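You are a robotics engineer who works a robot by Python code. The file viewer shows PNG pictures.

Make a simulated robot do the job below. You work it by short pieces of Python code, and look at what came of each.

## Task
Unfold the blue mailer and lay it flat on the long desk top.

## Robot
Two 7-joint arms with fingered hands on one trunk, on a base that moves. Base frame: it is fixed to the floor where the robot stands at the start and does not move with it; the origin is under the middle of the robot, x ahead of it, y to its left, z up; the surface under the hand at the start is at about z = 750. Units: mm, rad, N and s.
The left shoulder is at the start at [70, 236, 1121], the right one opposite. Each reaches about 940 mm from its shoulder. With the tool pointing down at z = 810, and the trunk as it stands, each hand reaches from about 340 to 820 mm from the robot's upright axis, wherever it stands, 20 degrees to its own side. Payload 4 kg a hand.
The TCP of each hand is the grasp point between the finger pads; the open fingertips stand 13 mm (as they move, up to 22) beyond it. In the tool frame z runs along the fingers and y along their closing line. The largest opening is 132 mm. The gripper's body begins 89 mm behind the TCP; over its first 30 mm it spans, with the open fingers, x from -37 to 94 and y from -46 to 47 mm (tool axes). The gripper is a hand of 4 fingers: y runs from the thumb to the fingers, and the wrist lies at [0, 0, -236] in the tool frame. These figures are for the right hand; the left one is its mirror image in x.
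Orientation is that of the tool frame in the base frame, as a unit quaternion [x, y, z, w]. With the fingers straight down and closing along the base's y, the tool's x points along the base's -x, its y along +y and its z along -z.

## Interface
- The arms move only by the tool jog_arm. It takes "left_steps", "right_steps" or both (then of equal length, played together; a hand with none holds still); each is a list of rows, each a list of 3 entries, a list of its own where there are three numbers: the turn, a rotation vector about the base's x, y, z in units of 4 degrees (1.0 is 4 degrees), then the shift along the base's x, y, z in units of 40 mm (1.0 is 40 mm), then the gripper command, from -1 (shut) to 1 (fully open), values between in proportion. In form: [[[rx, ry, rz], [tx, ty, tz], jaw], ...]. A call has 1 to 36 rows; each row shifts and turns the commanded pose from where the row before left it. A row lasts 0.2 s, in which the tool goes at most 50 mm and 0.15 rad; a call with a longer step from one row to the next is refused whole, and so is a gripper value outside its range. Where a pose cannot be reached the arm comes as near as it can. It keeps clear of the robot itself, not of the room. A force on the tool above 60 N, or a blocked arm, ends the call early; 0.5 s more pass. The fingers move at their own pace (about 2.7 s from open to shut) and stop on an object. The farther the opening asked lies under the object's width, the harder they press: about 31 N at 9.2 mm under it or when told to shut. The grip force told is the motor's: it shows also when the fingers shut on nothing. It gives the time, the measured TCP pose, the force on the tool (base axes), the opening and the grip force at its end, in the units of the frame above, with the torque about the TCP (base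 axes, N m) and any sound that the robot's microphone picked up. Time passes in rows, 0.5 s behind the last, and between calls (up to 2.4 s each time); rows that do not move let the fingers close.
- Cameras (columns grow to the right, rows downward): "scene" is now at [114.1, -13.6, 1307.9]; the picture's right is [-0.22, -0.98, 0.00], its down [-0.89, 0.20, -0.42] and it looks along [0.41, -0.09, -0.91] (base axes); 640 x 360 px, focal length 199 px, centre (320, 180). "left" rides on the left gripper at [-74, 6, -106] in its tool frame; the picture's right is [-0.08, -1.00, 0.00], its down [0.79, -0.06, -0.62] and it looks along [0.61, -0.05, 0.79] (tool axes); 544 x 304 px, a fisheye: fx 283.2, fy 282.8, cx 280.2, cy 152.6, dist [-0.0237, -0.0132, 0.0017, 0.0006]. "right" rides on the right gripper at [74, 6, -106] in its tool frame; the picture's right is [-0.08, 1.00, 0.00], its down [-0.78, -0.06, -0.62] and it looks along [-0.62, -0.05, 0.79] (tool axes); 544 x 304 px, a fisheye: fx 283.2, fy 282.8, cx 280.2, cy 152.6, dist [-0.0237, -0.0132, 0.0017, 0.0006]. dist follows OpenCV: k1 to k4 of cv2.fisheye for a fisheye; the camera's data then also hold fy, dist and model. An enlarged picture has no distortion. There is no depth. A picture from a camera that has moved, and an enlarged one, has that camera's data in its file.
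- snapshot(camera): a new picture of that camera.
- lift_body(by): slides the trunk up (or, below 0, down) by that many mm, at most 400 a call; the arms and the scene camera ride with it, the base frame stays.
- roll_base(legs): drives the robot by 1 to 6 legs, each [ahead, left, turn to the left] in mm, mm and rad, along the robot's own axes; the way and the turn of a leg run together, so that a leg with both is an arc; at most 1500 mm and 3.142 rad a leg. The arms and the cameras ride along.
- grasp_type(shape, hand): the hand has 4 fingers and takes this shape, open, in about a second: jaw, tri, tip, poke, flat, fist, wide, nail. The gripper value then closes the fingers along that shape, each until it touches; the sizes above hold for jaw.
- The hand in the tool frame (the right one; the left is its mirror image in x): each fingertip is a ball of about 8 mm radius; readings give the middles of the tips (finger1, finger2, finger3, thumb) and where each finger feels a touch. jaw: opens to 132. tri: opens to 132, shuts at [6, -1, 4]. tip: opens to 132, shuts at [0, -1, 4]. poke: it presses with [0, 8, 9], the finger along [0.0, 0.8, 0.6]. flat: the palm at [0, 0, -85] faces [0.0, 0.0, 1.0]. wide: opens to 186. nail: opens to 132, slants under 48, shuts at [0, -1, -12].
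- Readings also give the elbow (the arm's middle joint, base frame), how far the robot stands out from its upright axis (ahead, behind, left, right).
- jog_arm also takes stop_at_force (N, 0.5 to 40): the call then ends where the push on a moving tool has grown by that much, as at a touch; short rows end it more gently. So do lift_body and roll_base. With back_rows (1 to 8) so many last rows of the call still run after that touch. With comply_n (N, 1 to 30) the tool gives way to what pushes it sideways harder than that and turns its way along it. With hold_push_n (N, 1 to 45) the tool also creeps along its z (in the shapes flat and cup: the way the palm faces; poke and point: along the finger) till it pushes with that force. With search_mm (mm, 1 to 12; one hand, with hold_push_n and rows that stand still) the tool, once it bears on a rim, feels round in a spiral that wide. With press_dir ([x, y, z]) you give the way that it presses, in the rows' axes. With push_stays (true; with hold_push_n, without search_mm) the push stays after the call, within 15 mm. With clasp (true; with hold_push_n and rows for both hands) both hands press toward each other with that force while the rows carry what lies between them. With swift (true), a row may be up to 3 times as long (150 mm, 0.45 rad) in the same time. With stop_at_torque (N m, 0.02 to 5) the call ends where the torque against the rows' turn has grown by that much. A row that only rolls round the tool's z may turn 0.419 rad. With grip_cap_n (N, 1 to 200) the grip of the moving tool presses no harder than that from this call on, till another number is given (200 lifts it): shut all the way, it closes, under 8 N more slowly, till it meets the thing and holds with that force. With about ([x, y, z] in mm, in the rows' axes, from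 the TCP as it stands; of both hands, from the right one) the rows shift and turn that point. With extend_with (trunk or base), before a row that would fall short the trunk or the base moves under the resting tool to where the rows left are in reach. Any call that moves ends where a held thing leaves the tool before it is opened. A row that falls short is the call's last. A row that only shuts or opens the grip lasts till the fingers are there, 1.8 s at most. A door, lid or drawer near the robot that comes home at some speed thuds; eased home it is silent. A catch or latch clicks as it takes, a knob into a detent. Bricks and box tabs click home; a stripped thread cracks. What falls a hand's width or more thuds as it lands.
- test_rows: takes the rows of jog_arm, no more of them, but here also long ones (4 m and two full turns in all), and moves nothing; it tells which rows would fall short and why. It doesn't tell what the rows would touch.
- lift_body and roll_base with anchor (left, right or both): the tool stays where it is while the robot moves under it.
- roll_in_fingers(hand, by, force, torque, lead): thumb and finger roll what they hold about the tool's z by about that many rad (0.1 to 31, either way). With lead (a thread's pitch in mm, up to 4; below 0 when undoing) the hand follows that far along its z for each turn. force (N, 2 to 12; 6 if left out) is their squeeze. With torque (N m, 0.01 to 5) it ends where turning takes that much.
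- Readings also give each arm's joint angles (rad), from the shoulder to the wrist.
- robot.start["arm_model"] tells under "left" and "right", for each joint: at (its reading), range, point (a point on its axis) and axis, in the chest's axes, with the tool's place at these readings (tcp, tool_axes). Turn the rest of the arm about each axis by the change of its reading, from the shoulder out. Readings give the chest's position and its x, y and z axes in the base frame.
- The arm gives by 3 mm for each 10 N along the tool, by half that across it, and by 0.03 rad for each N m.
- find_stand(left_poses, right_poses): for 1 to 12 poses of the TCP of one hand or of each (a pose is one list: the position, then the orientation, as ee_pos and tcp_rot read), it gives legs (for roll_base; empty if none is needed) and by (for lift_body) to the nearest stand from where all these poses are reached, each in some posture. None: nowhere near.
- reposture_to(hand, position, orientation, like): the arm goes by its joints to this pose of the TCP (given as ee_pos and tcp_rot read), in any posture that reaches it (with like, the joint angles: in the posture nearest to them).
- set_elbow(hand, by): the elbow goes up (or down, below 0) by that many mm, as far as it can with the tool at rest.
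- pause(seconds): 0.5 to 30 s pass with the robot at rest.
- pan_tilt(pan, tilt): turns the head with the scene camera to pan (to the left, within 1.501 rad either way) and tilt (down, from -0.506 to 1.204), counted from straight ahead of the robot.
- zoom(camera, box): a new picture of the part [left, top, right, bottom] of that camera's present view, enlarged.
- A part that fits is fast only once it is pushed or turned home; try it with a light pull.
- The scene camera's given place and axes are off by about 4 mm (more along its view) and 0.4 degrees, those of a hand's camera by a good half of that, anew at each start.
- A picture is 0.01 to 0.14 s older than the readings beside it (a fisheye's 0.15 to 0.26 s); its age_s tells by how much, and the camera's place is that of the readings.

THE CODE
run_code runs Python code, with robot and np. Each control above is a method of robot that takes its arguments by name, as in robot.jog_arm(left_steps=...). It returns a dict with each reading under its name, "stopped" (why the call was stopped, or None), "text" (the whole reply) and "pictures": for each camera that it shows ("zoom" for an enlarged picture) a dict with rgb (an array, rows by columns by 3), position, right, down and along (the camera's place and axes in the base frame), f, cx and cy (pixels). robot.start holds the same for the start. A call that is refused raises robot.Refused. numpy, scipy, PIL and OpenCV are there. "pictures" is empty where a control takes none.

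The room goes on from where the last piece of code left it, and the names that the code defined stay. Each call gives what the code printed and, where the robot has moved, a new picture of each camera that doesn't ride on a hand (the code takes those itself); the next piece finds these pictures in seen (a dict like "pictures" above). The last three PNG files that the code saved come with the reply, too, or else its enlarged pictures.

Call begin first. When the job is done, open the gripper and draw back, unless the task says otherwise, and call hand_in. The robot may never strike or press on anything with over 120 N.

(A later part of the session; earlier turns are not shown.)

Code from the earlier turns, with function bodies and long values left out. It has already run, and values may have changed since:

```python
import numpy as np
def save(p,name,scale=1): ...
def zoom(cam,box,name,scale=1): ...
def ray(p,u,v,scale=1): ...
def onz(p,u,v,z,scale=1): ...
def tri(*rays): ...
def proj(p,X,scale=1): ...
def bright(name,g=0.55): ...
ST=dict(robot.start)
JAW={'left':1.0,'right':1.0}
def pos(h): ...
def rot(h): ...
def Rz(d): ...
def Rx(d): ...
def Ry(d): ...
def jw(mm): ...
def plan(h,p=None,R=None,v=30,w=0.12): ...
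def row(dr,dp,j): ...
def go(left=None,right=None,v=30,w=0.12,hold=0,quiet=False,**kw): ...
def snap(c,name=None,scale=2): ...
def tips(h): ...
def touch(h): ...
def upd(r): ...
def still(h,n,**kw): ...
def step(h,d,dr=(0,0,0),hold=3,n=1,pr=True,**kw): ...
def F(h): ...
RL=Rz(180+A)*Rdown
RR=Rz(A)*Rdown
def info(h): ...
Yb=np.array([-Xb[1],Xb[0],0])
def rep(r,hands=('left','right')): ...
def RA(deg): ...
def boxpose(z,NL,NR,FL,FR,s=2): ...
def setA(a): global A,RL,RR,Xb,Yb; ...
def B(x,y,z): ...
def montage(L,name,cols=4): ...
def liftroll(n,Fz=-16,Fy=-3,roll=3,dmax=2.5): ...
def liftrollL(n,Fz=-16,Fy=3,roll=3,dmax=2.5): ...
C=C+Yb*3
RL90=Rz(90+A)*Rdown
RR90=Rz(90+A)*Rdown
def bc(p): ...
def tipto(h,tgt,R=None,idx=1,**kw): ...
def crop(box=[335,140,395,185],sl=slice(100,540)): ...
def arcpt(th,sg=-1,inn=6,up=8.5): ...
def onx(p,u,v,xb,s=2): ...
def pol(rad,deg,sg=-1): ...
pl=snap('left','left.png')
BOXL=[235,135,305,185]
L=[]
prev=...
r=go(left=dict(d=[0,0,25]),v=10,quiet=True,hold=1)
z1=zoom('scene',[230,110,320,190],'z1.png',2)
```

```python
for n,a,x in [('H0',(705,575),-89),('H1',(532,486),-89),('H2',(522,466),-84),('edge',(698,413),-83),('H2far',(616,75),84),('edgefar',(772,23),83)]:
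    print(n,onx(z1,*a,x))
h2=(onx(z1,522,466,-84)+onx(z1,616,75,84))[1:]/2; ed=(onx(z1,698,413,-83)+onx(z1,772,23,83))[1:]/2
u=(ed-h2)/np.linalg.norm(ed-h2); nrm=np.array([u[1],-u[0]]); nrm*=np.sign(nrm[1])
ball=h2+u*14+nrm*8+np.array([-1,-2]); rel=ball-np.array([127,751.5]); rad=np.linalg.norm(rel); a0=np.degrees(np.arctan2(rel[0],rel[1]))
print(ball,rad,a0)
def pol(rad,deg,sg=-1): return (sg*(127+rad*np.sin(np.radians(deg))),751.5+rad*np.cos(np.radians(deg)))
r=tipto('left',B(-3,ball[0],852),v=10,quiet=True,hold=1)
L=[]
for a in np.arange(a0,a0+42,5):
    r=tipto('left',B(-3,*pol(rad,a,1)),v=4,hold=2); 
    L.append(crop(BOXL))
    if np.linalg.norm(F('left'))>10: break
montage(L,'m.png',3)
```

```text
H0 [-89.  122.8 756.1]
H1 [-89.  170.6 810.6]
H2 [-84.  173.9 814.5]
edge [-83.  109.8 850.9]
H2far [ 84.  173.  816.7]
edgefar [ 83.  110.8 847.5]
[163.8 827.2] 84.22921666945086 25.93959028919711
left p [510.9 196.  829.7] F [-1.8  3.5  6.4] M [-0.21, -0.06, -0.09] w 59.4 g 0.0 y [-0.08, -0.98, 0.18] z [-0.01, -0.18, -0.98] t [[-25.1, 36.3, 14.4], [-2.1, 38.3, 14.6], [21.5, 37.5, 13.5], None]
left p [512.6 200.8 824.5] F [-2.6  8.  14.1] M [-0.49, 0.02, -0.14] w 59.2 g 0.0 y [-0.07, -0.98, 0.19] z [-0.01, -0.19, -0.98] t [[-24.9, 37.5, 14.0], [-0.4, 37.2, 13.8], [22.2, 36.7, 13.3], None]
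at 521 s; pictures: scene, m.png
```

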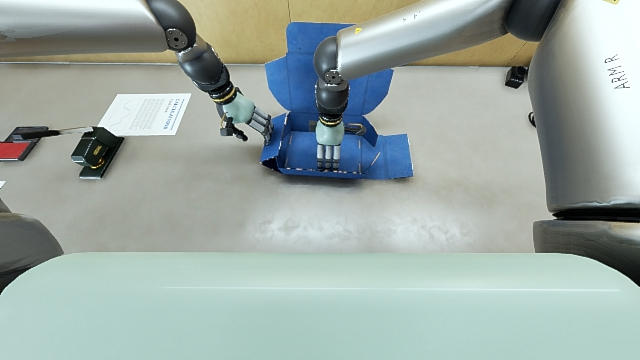

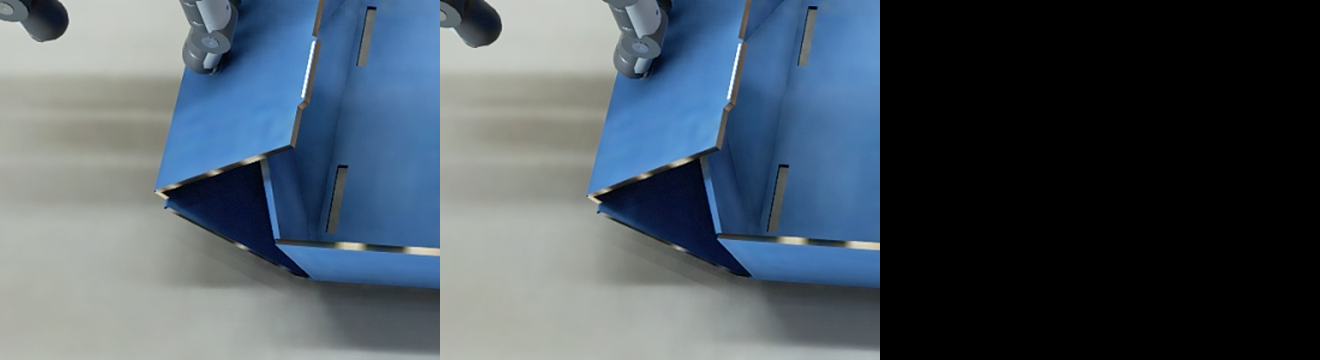

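```python
r=go(left=dict(d=[0,0,48]),v=10,quiet=True)
z1=zoom('scene',[230,110,320,190],'z1.png',2)
r=tipto('left',B(-3,92,878),RA(-4)*RL,v=15,quiet=True,hold=1)
r=tipto('left',B(-3,92,832),v=10,hold=1,stop_at_force=3)
L=[]
BOXL=[210,120,310,190]
for y,z in [(110,832),(125,831),(140,828),(155,824),(170,819),(186,814),(203,812),(220,810),(236,803)]:
    r=tipto('left',B(-3,y,z),v=5,hold=1); 
    L.append(crop(BOXL))
    if np.linalg.norm(F('left'))>8: break
montage(L,'m.png',3)
```

```text
left p [506.2 122.8 835.1] F [0.  0.6 0.9] M [0.03, 0.05, 0.02] w 60.2 g 0.1 y [-0.07, -1.0, 0.07] z [-0.01, -0.07, -1.0] t None
left p [507.7 140.1 836.2] F [-0.7 -0.1  0.4] M [0.0, -0.01, -0.01] w 60.4 g 0.0 y [-0.07, -0.99, 0.07] z [-0.01, -0.07, -1.0] t None
left p [508.4 155.5 832.6] F [ 0.9 -0.4  0.6] M [0.04, -0.02, 0.02] w 60.4 g 0.0 y [-0.07, -1.0, 0.07] z [-0.01, -0.07, -1.0] t [[-25.9, 42.7, -13.8], None, None, None]
left p [509.5 170.3 828.8] F [-0.3  0.1 -0.5] M [0.02, 0.01, 0.06] w 60.3 g 0.1 y [-0.07, -1.0, 0.07] z [-0.01, -0.07, -1.0] t [[-25.0, 43.5, -15.8], None, None, None]
left p [508.8 186.  826.9] F [-0.8 -0.9  0.3] M [0.0, 0.02, 0.02] w 60.5 g 0.1 y [-0.07, -1.0, 0.07] z [-0.01, -0.07, -1.0] t [[-25.0, 43.5, -16.8], None, None, None]
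left p [511.9 199.8 819.3] F [-0.4 -0.6  0.6] M [-0.01, 0.05, -0.01] w 60.0 g 0.0 y [-0.07, -1.0, 0.07] z [-0.01, -0.07, -1.0] t [[-26.4, 43.1, -17.9], None, None, None]
left p [512.2 215.  816.5] F [-0.3 -1.3 -0.3] M [-0.02, -0.01, -0.03] w 60.5 g 0.0 y [-0.07, -1.0, 0.07] z [-0.01, -0.07, -1.0] t [[-22.3, 30.0, 3.2], None, [22.7, 30.5, 3.6], None]
left p [513.9 234.4 815.3] F [-1.3 -1.2 -0.5] M [0.0, 0.01, -0.02] w 60.5 g 0.0 y [-0.07, -1.0, 0.07] z [-0.01, -0.07, -1.0] t [[-23.7, 30.9, 5.8], None, [23.0, 31.6, 6.3], None]
left p [516.  250.3 811.8] F [-0.3 -1.   0.5] M [0.0, 0.0, -0.01] w 60.1 g 0.0 y [-0.07, -0.99, 0.07] z [-0.01, -0.07, -1.0] t [None, None, [23.4, 31.0, 8.2], None]
left p [516.2 263.5 804.4] F [-0.2 -0.5  0.2] M [-0.02, 0.04, 0.01] w 60.2 g 0.1 y [-0.07, -0.99, 0.07] z [-0.01, -0.07, -1.0] t [None, None, [23.1, 32.0, 9.4], None]
at 539 s; pictures: scene, z1.png, m.png
```

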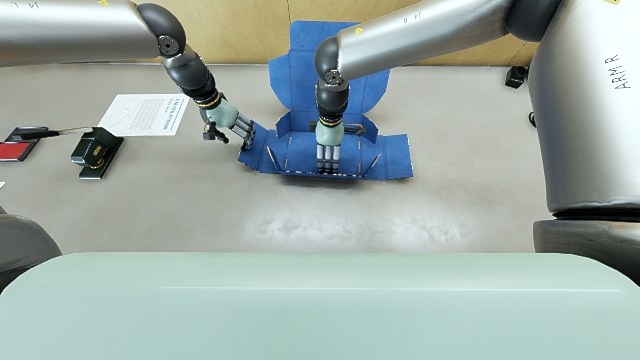

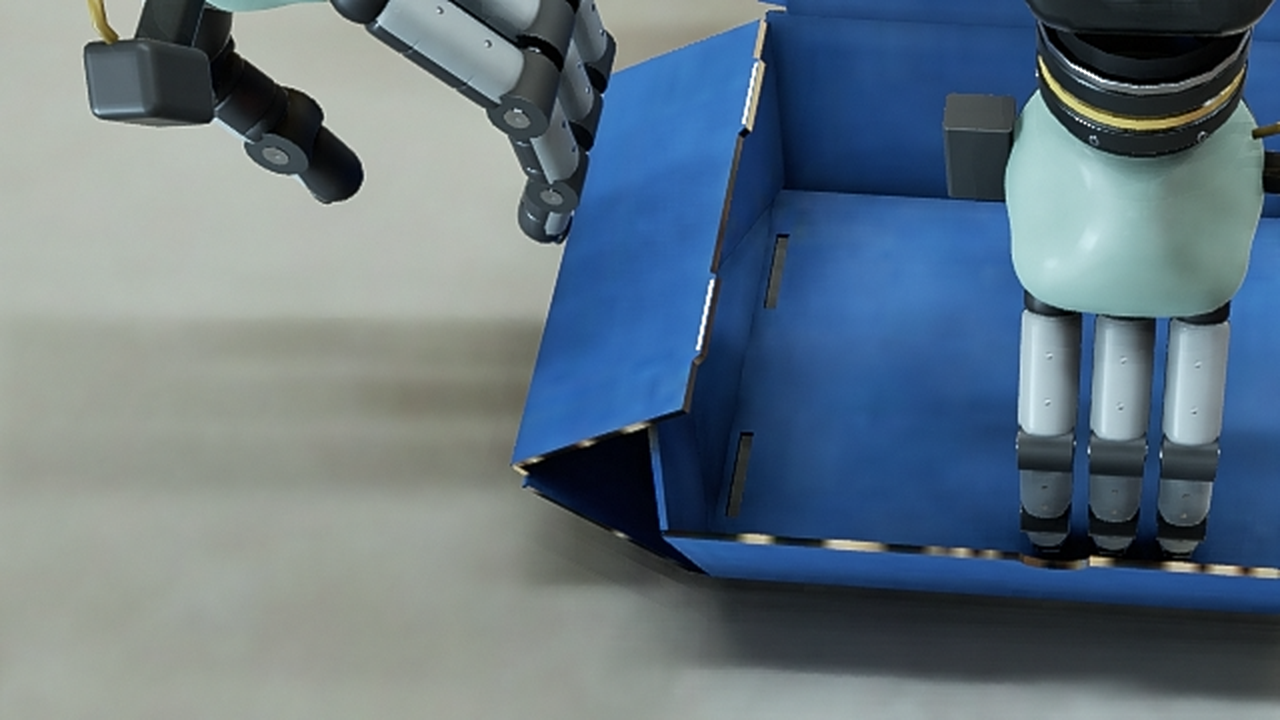

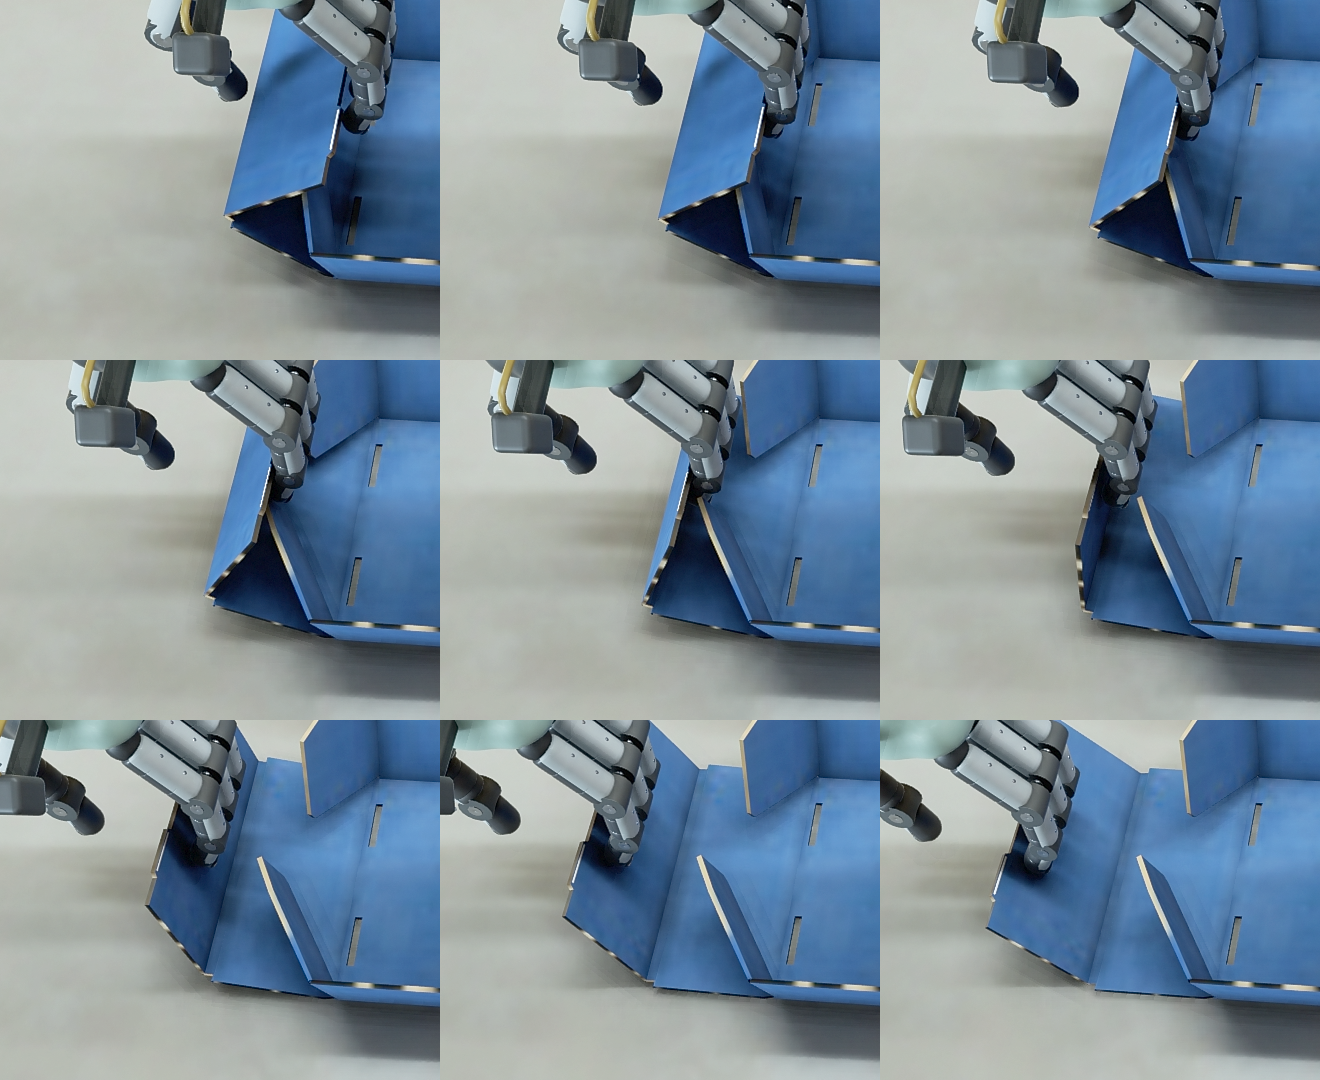

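```python
for y,z in [(250,792),(259,780),(262,769)]:
    r=tipto('left',B(-3,y,z),RL,v=5,hold=1)
r=go(left=dict(d=[0,0,-12]),v=2,stop_at_force=5,quiet=True)
r=still('left',8,hold_push_n=8);rep(r,['left'])
r=upd(robot.pause(seconds=30))
r=go(left=dict(d=[0,0,70]),v=10,quiet=True)
r=go(left=dict(p=B(-40,300,900)),v=20,hold=2,quiet=True)
z1=zoom('scene',[220,10,420,195],'z1.png',2)
pl=snap('left','left.png')
```

```text
left p [515.3 280.1 796.5] F [ 0.  -0.7  0.1] M [-0.03, -0.03, 0.01] w 60.1 g 0.0 y [-0.06, -1.0, -0.0] z [0.0, 0.0, -1.0] t [None, None, [24.8, 35.7, 13.4], None]
left p [516.6 289.8 786. ] F [-0.1 -0.9  0.6] M [-0.01, 0.02, 0.02] w 60.2 g 0.0 y [-0.07, -1.0, 0.0] z [0.0, -0.0, -1.0] t [[-22.2, 38.6, 14.1], None, None, None]
left p [520.  291.2 772.3] F [0.  1.  0.1] M [0.01, 0.02, 0.01] w 60.2 g 0.0 y [-0.07, -1.0, 0.0] z [0.0, -0.0, -1.0] t [None, None, [22.8, 39.1, 14.7], None]
left p [521.4 291.7 766.6] F [-2.1  0.1  6.9] M [-0.31, 0.11, -0.04] w 60.3 g 0.0 y [-0.08, -1.0, 0.01] z [-0.0, -0.01, -1.0] t [[-23.4, 38.9, 14.1], [-0.2, 38.7, 14.0], [22.9, 38.8, 13.8], None]
at 580 s; pictures: scene, z1.png, left.png
```

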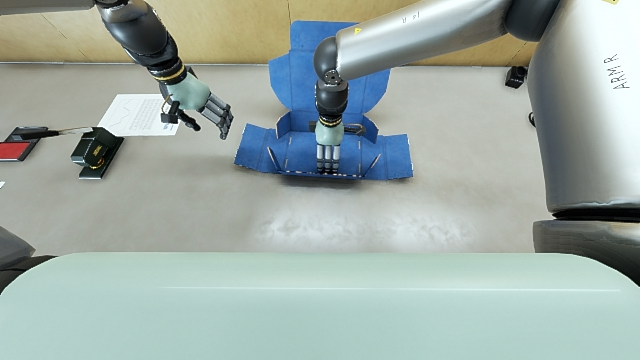

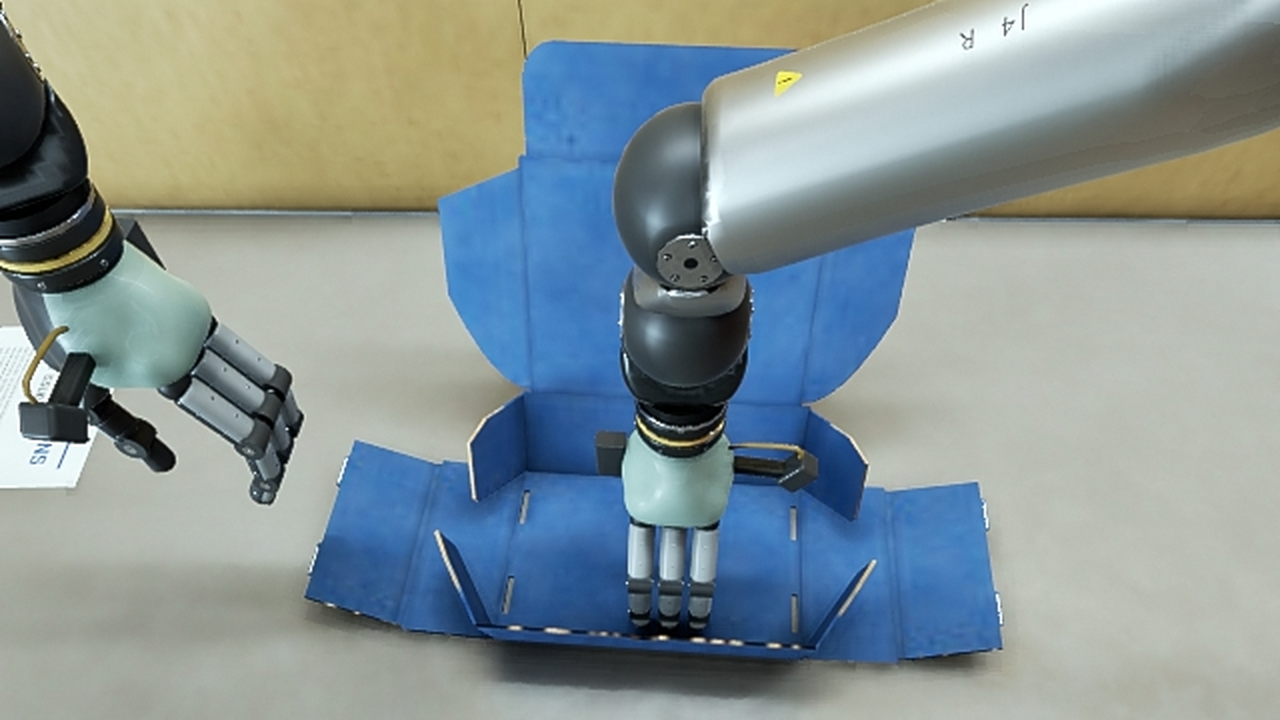

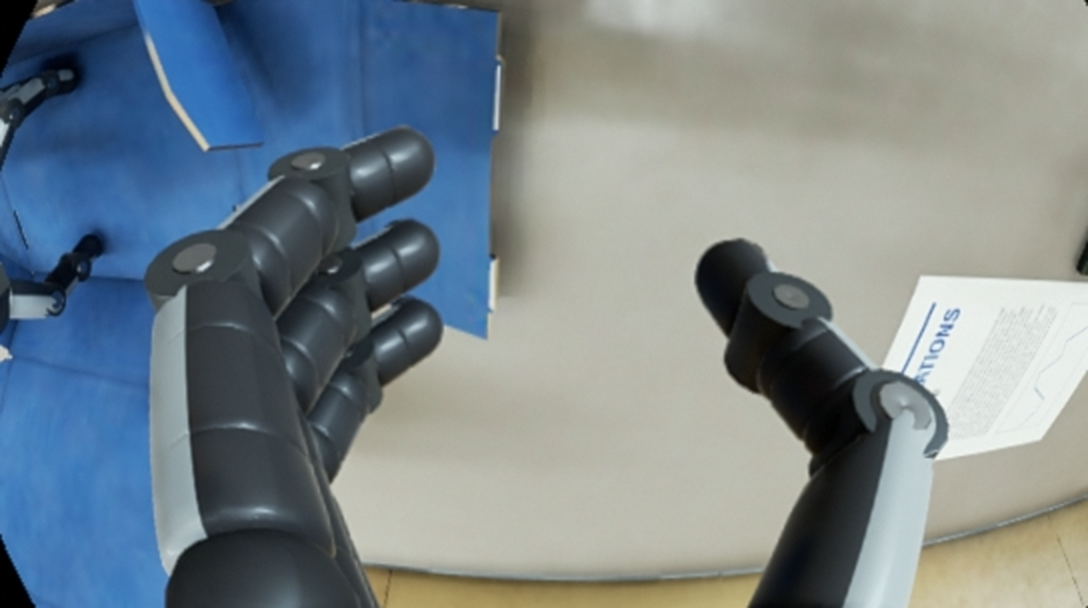

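```python
import time
z1=zoom('scene',[220,110,330,195],'z1.png',2)
t0=time.time()
r=tipto('left',B(-3,262,810),v=20,hold=1,quiet=True)
r=tipto('left',B(-3,262,768),v=8,hold=1,quiet=True)
r=go(left=dict(d=[0,0,-10]),v=2,stop_at_force=5,quiet=True)
r=still('left',8,hold_push_n=6)
for i in range(3): r=upd(robot.pause(seconds=30))
r=go(left=dict(d=[0,0,70]),v=10,quiet=True)
r=go(left=dict(p=B(-40,300,900)),v=20,hold=2,quiet=True)
z2=zoom('scene',[220,110,330,195],'z2.png',2)
print(time.time()-t0)
```

```text
134.85693073272705
at 680 s; pictures: scene, z1.png, z2.png
```

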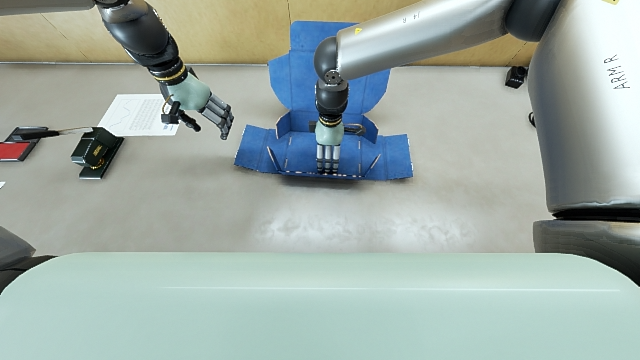

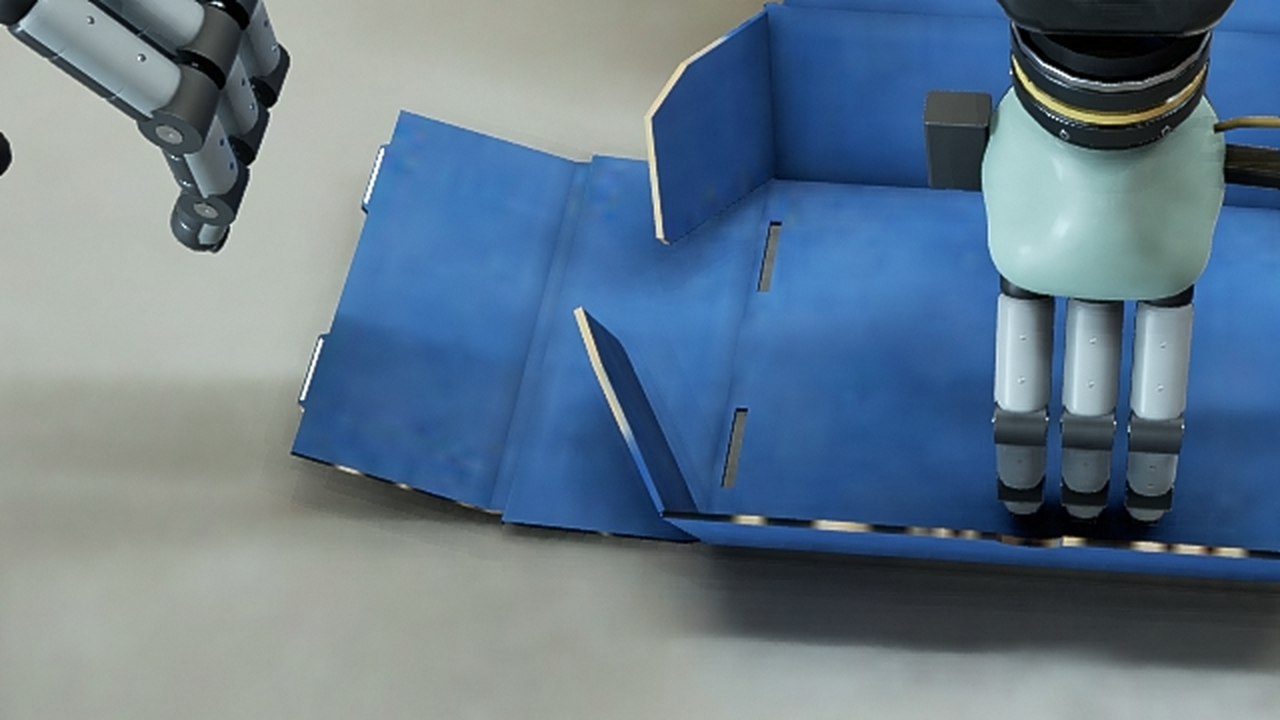

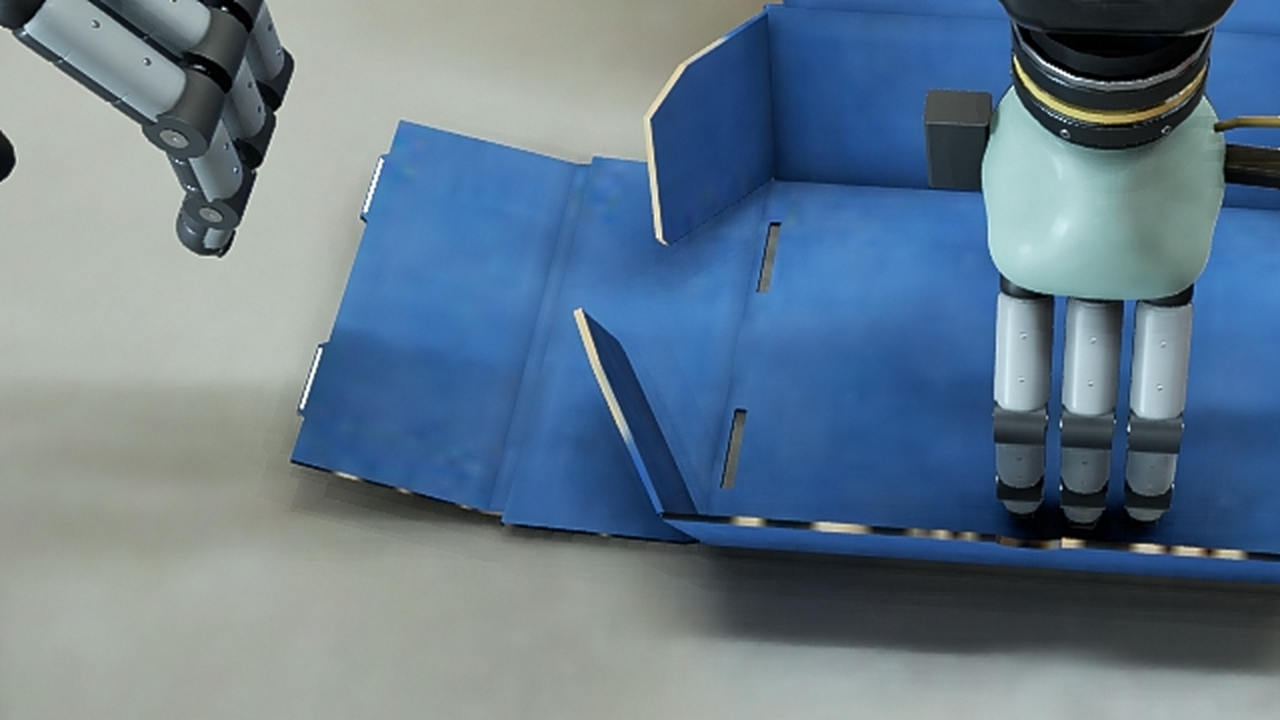

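```python
def ony(p,u,v,yb,s=2):
    o,d=ray(p,u,v,s); t=(yb-(o-C)@Yb)/(d@Yb); return bc(o+t*d)
def ozb(p,u,v,z,s=2): return bc(onz(p,u,v,z,s))
print('floor corners',ozb(z2,697,541,751.5),ozb(z2,773,181,752.7))
print('H1',onx(z2,502,524,-89),'edge',onx(z2,291,461,-83),onx(z2,401,121,83))
def onrad(p,u,v,P0,rad,s=2):
    o,d=ray(p,u,v,s); P0=B(*P0); b=(o-P0)@d; c=(o-P0)@(o-P0)-rad**2
    t=-b-np.sqrt(max(b*b-c,0)); return bc(o+t*d)
f0=ozb(z2,697,541,751.5); b0=ozb(z2,773,181,752.7)
print('front top',onrad(z2,665,514,f0,70),'back top',onrad(z2,766,8,b0,70))
r=go(left=dict(p=B(-20,200,900)),v=20,hold=2,quiet=True)
pl=snap('left','left.png')
```

```text
floor corners [-87.5 125.4 751.5] [ 86.2 120.5 752.7]
H1 [-89.  197.9 757.9] edge [-83.  269.5 784.9] [ 83.  270.3 780.5]
front top [-112.5  121.1  816.8] back top [127.  121.6 809.6]
at 682 s; pictures: scene, left.png
```

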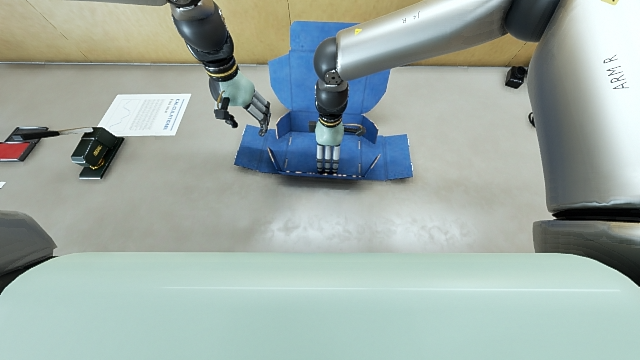

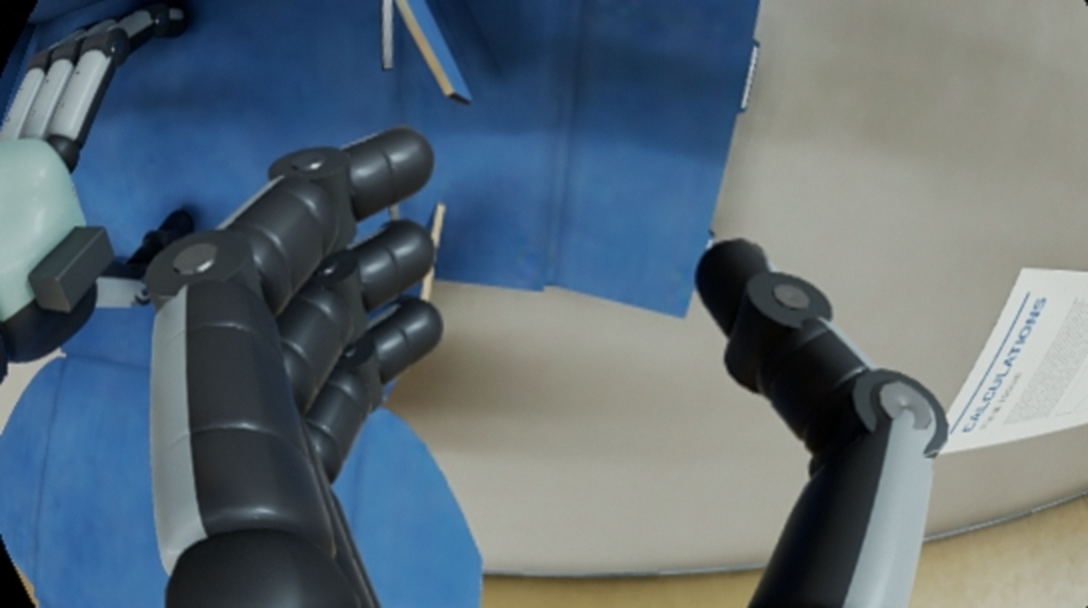

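```python
def earpt(fb,s,tau,al,h=48,r=58,off=9.5):
    t=np.radians(tau); a=np.radians(al)
    w=np.array([fb*np.sin(t),0,np.cos(t)]); n=np.array([-fb*np.cos(t),0,np.sin(t)]); y=np.array([0,s,0.])
    p=np.array([fb*87.5,s*123,751.5])+h*w+r*(n*np.cos(a)+y*np.sin(a))+off*(n*np.sin(a)-y*np.cos(a))
    return p
def path(h,pts,idx=1,v=6,hold=2,R=None,**kw):
    # move fingertip idx through base points in one call
    cur=tips(h)[idx]; rows=[]
    for p in pts:
        d=np.array(p)-cur; n=max(1,int(np.ceil(np.linalg.norm(d)/v))); rows+=[row([0,0,0],d/n,JAW[h])]*n; cur=np.array(p)
    rows+=[row([0,0,0],[0,0,0],JAW[h])]*hold
    while rows:
        r=upd(robot.jog_arm(**{h+'_steps':rows[:36]},**kw)); rows=rows[36:]
        if r['stopped']: break
    print(h,'tip',bc(tips(h)[idx]),'F',F(h),ST.get(h+'_touch'),r['stopped'] or '')
    return r
p=earpt(-1,1,21,22); print(p)
r=tipto('left',B(p[0],p[1],880),RL,idx=0,v=15,hold=1,quiet=True)
r=path('left',[B(*p)],idx=0,v=10,stop_at_force=3)
L=[]; BOXL=[230,115,320,195]
for seg in ([35,50,65,80],[90,100],[106],[112]):
    r=path('left',[B(*earpt(-1,1,21,a)) for a in seg],idx=0); L.append(crop(BOXL))
    if np.linalg.norm(F('left'))>3: break
r=upd(robot.pause(seconds=3))
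r=path('left',[B(*earpt(-1,1,21,a)) for a in (90,70,50)],idx=0); L.append(crop(BOXL))
montage(L,'m.png',3)
pl=snap('left','left.png')
```

```text
[-51.2 135.9 816.9]
left tip [-49.9 136.8 819.2] F [ 0.2  0.1 -0.1] None 
left tip [-87.1 178.  802.2] F [-0.1 -0.3  0.7] None 
left tip [-104.3  181.   795. ] F [ 1.6 -0.4  0.3] [[-28.0, 38.9, 14.5], None, None, None] 
left tip [-112.4  180.8  795.8] F [ 2.7 -0.2  1.1] [[-27.8, 39.0, 13.9], None, None, None] 
left tip [-115.9  182.   790.5] F [ 2.5 -0.2  2. ] [[-28.2, 38.0, 14.8], None, None, None] 
left tip [-63.4 160.2 810.4] F [-0.1  0.2 -0.1] None
at 700 s; pictures: scene, m.png, left.png
```

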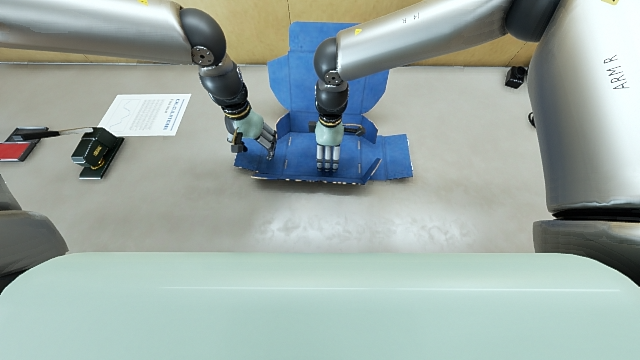

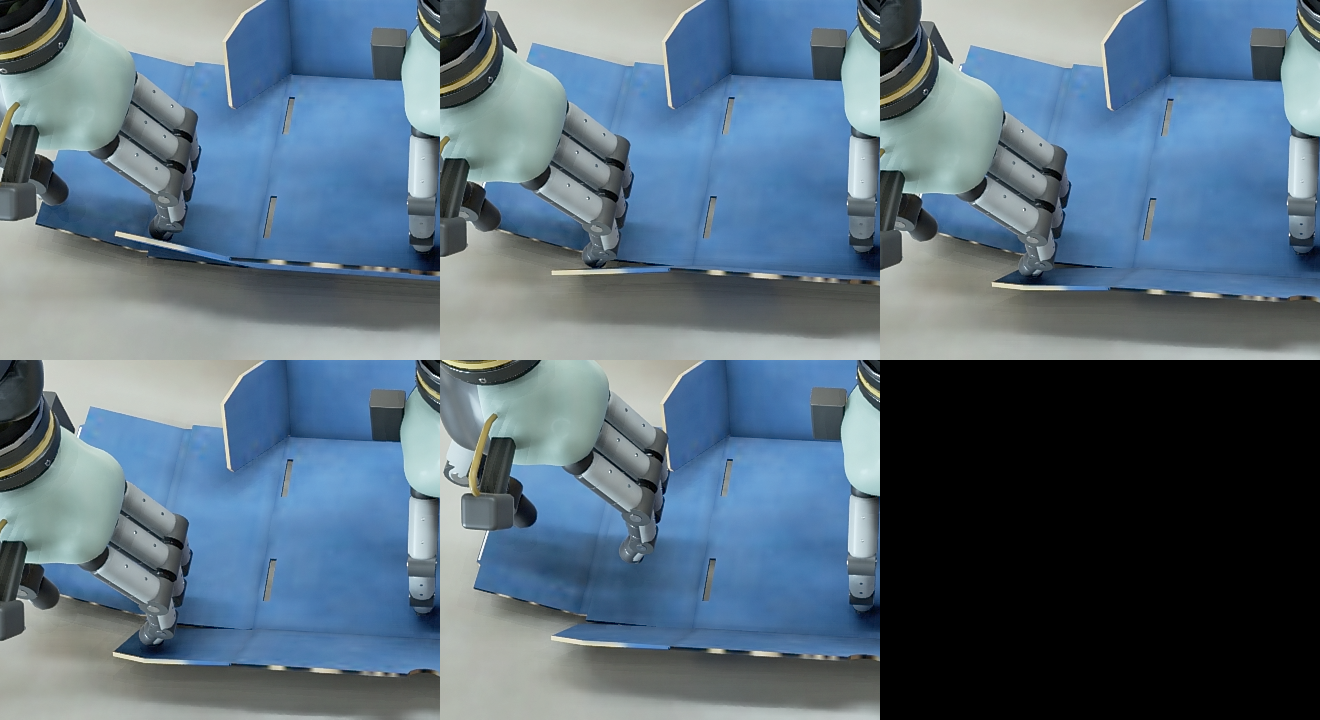

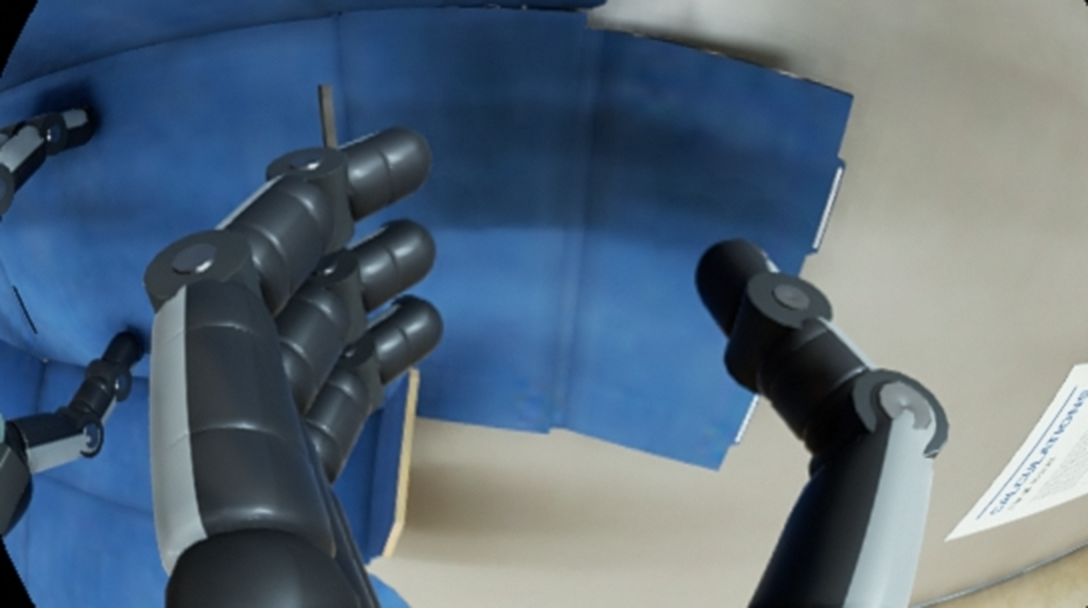

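```python
p=earpt(1,1,35,20); print(p)
r=path('left',[B(-45,135,822),B(p[0]-46,p[1],p[2])],idx=0,stop_at_force=3)
L=[]; BOXL=[230,85,330,175]
for seg in ([35,50,65,80],[90,96],[102]):
    r=path('left',[B(*earpt(1,1,35,a)) for a in seg],idx=2); L.append(crop(BOXL))
    if np.linalg.norm(F('left'))>3: break
r=upd(robot.pause(seconds=5))
r=path('left',[B(*earpt(1,1,35,a)) for a in (90,70,50)],idx=2); L.append(crop(BOXL))
r=go(left=dict(d=[-20,0,70]),v=15,quiet=True)
r=go(left=dict(p=B(-30,280,900)),v=20,quiet=True)
montage(L,'m.png',2)
z1=zoom('scene',[220,10,420,195],'z1.png',2)
```

```text
[ 67.7 133.9 823.9]
left tip [ 22.4 132.7 823.5] F [-0.   0.2  0. ] None 
left tip [ 98.9 182.3 801.6] F [-0.3 -0.1  0.2] None 
left tip [112.  178.3 794.6] F [-1.1 -0.1  1.6] [None, None, [27.9, 39.9, 14.0], None] 
left tip [117.  184.1 788.8] F [-1.  -0.3  1.1] [None, None, [27.8, 37.4, 14.5], None] 
left tip [ 76.9 162.9 819.5] F [-0.3  0.2  0.2] None
at 721 s; pictures: scene, m.png, z1.png
```

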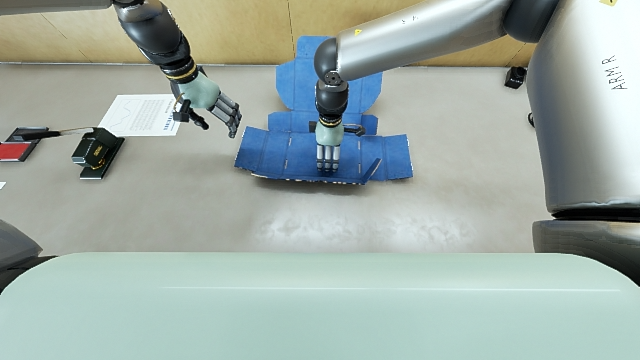

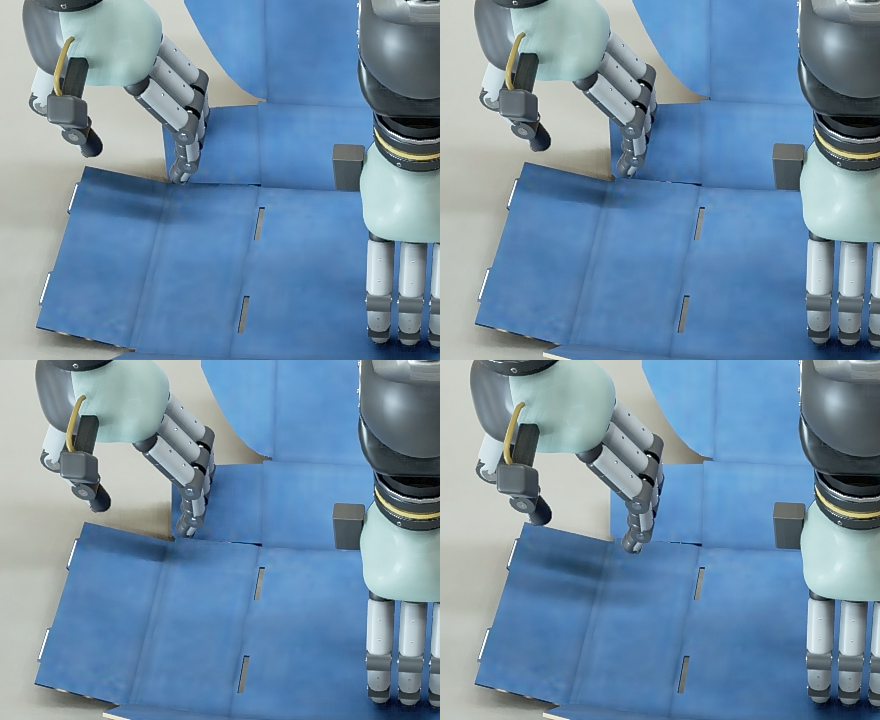

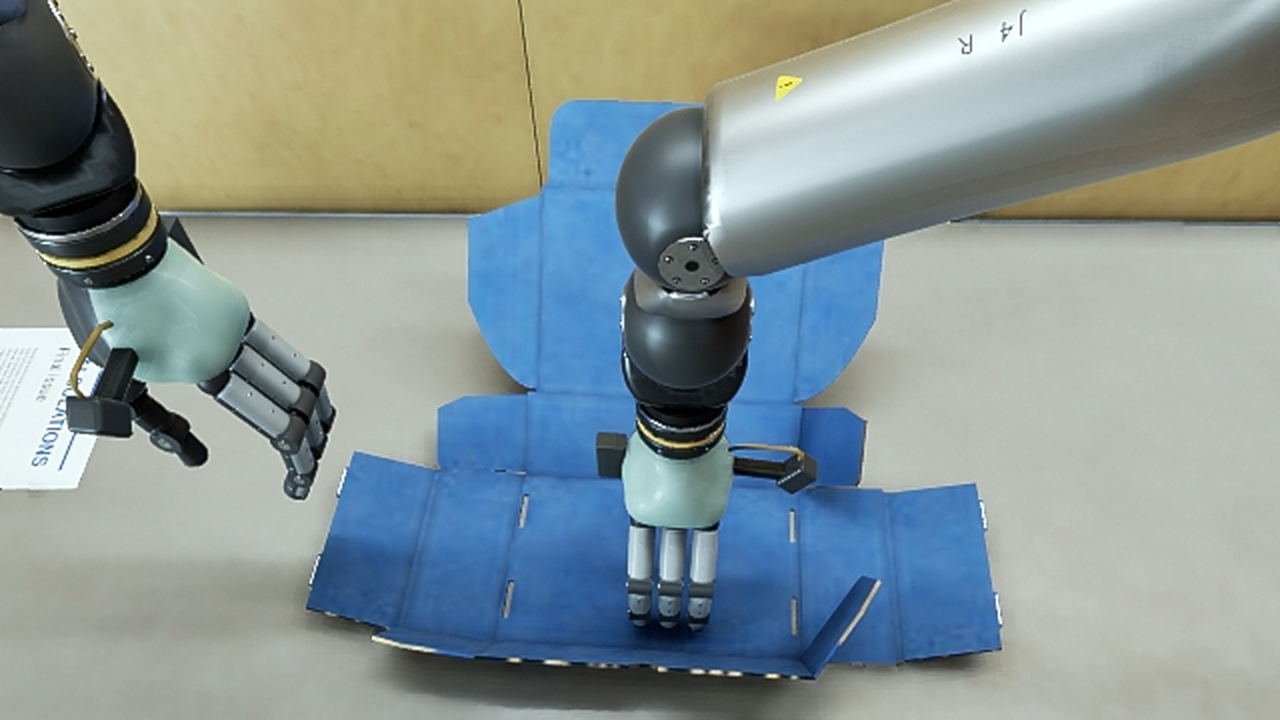

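```python
r=go(right=dict(d=[0,0,25]),v=8,quiet=True)
r=go(right=dict(p=B(-8,-15,900)),v=20,quiet=True)
r=go(right=dict(p=B(-30,-280,900),R=RR,j=jw(60)),left=dict(p=B(-20,190,900),R=RL90,j=jw(100)),v=20,quiet=True,hold=1)
z2=zoom('scene',[310,100,430,195],'z2.png',2)
r=go(left=dict(p=B(-8,15,900)),v=20,quiet=True)
r=go(left=dict(p=B(-3,15,775)),v=15,stop_at_force=3,quiet=True)
r=go(left=dict(d=[0,0,-14]),v=2,stop_at_force=3,quiet=True)
r=still('left',8,hold_push_n=16,push_stays=True);rep(r,['left'])
z1=zoom('scene',[310,100,430,195],'z1.png',2)
```

```text
left p [498.2   7.7 766.4] F [-0.7  1.7 15.1] M [0.05, 0.35, -0.06] w 101.4 g 0.0 y [-1.0, 0.07, 0.01] z [-0.01, -0.0, -1.0] t [[-24.0, 62.0, 14.5], [-0.9, 61.6, 13.6], [21.7, 61.9, 14.1], [-0.9, -65.5, 13.7]]
at 740 s; pictures: scene, z2.png, z1.png
```

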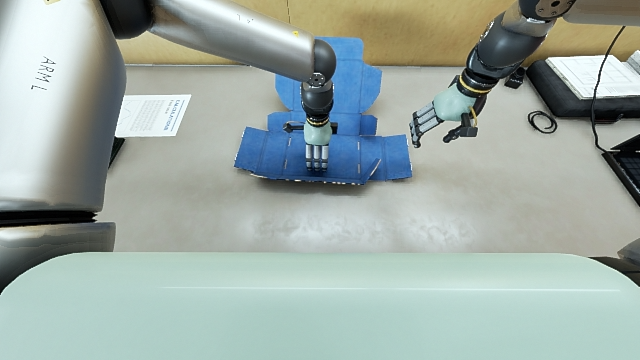

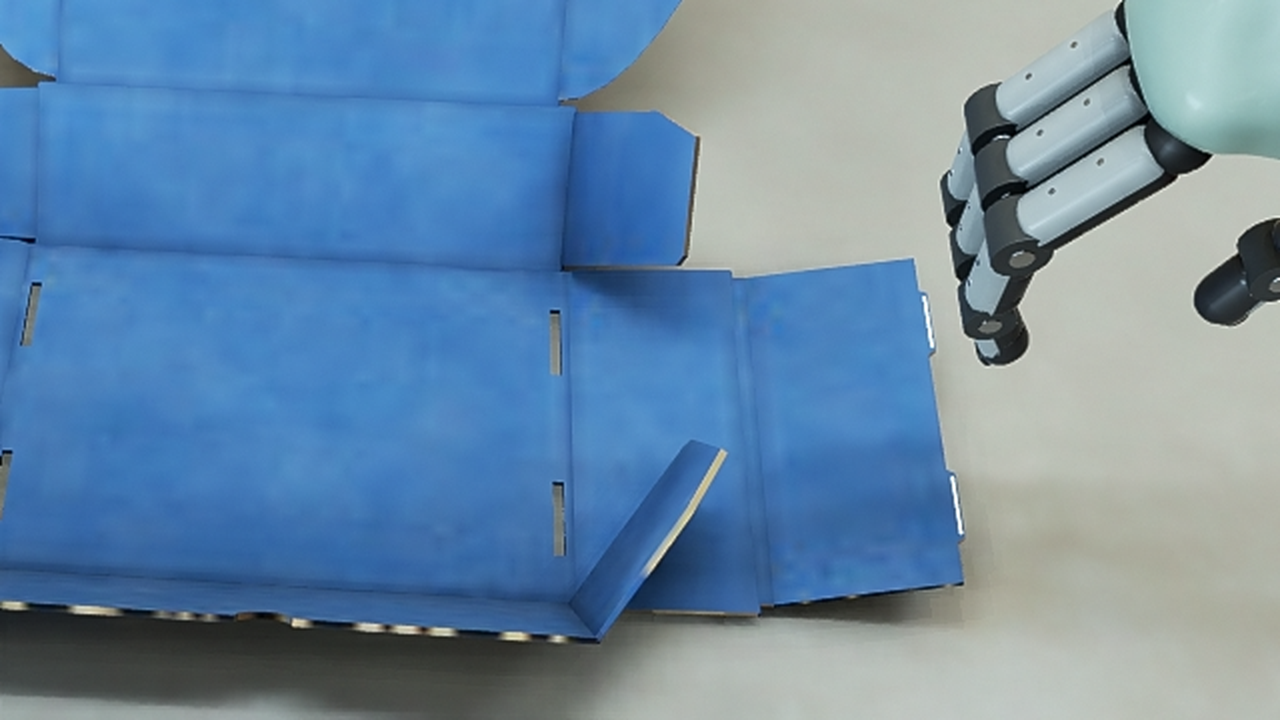

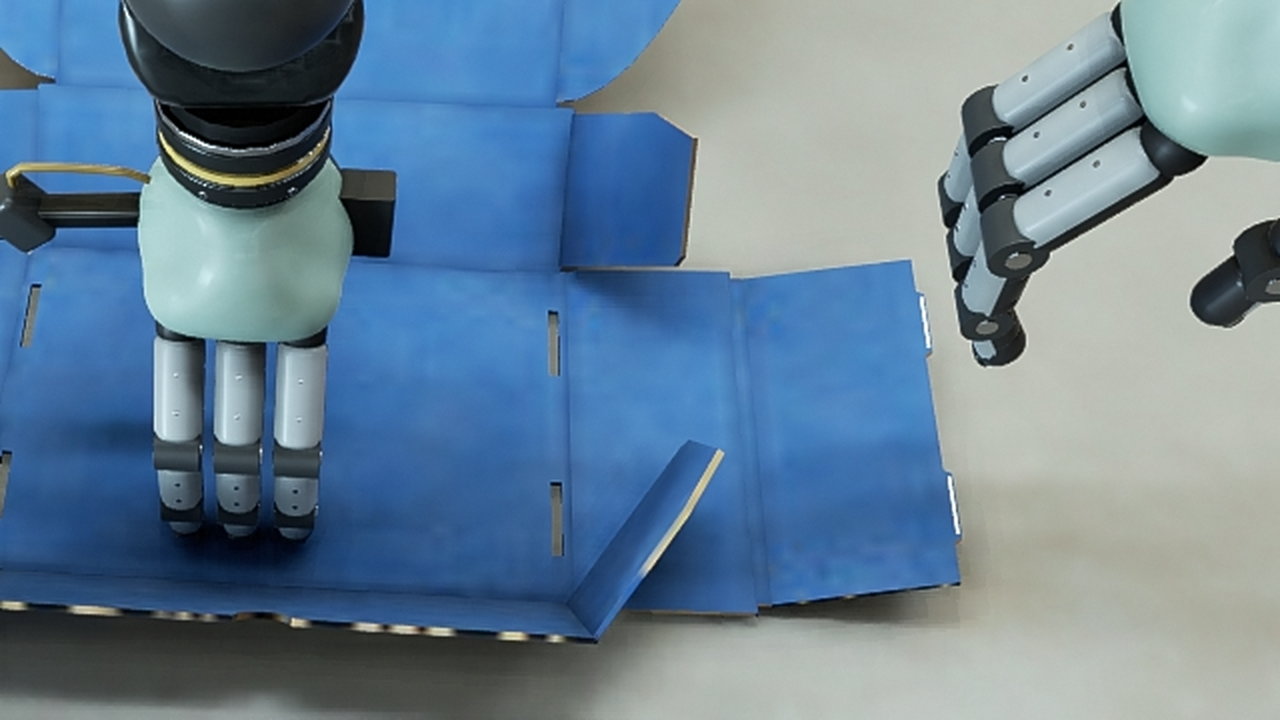

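```python
f0=ozb(z1,568,603,752.7); b0=ozb(z1,562,268,752.7)
ft=onrad(z1,597,638,f0,70); bt=onrad(z1,572,110,b0,70); print(f0,b0,ft,bt)
tf=np.degrees(np.arctan2(f0[0]-ft[0],ft[2]-751.5)); tb=np.degrees(np.arctan2(bt[0]-b0[0],bt[2]-751.5)); print(tf,tb)
p=earpt(-1,-1,tf,22,h=42); print(p)
r=tipto('right',B(p[0],p[1],885),RR,idx=0,v=15,hold=1,quiet=True)
r=path('right',[B(*p)],idx=0,v=10,stop_at_force=3)
L=[]; BOXR=[335,115,425,195]
for seg in ([35,50,65,80],[90,98],[105]):
    r=path('right',[B(*earpt(-1,-1,tf,a,h=42)) for a in seg],idx=0); L.append(crop(BOXR))
    if np.linalg.norm(F('right'))>3: break
r=upd(robot.pause(seconds=5))
r=path('right',[B(*earpt(-1,-1,tf,a,h=42)) for a in (90,70,50)],idx=0); L.append(crop(BOXR))
montage(L,'m.png',2)
```

```text
[ -88.4 -127.6  752.7] [  89.  -128.3  752.7] [-131.3 -127.6  808. ] [ 138.8 -124.9  802.7]
37.16367254217965 44.20994847261887
[ -67.2 -135.9  819.6]
right tip [ -66.8 -136.3  818.9] F [-0.1 -0.  -0.1] None 
right tip [ -95.6 -176.6  794.5] F [ 0.3  0.4 -0. ] None 
right tip [-112.4 -180.9  787.7] F [2.4 0.4 1.6] [[28.7, 38.4, 13.8], None, None, None] 
right tip [-119.5 -182.7  783.7] F [2.5 0.9 2.1] [[28.6, 38.9, 13.7], None, None, None] 
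right tip [ -79.4 -163.1  810.1] F [-4.1 -1.5  0.8] [None, None, None, [-6.0, -44.0, 14.0]]
at 760 s; pictures: scene, m.png
```

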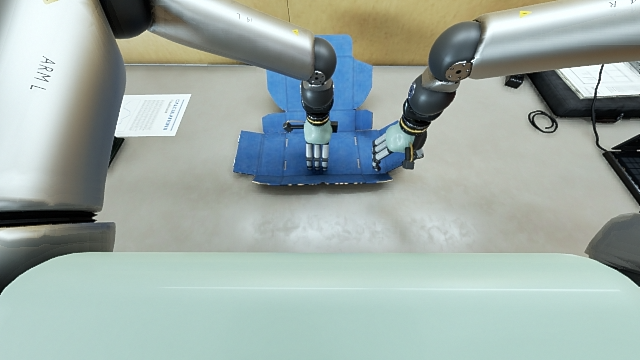

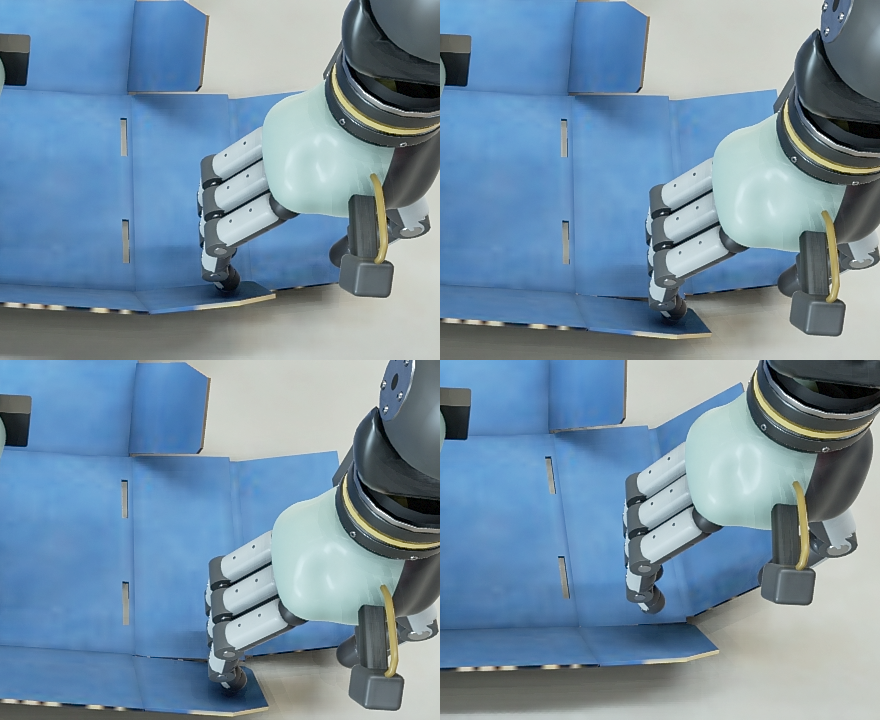

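```python
r=go(right=dict(d=[-14,0,0]),v=4,hold=1)
r=go(right=dict(d=[0,0,70]),v=10,hold=1)
r=go(right=dict(p=B(-60,-300,900)),v=20,quiet=True,hold=1)
z1=zoom('scene',[310,100,430,195],'z1.png',2)
z2=zoom('scene',[220,20,420,200],'z2.png',2)
```

```text
right p [ 416.6 -202.   816.5] F [-0.1 -0.4 -0.1] M [0.0, -0.01, 0.0] w 59.2 g 0.1 y [0.07, 1.0, -0.0] z [0.0, -0.0, -1.0] t None
right p [ 418.  -202.3  887.3] F [-0.6 -1.1  0.9] M [0.0, 0.02, 0.01] w 59.2 g 0.0 y [0.07, 1.0, -0.0] z [0.0, -0.0, -1.0] t None
at 766 s; pictures: scene, z1.png, z2.png
```

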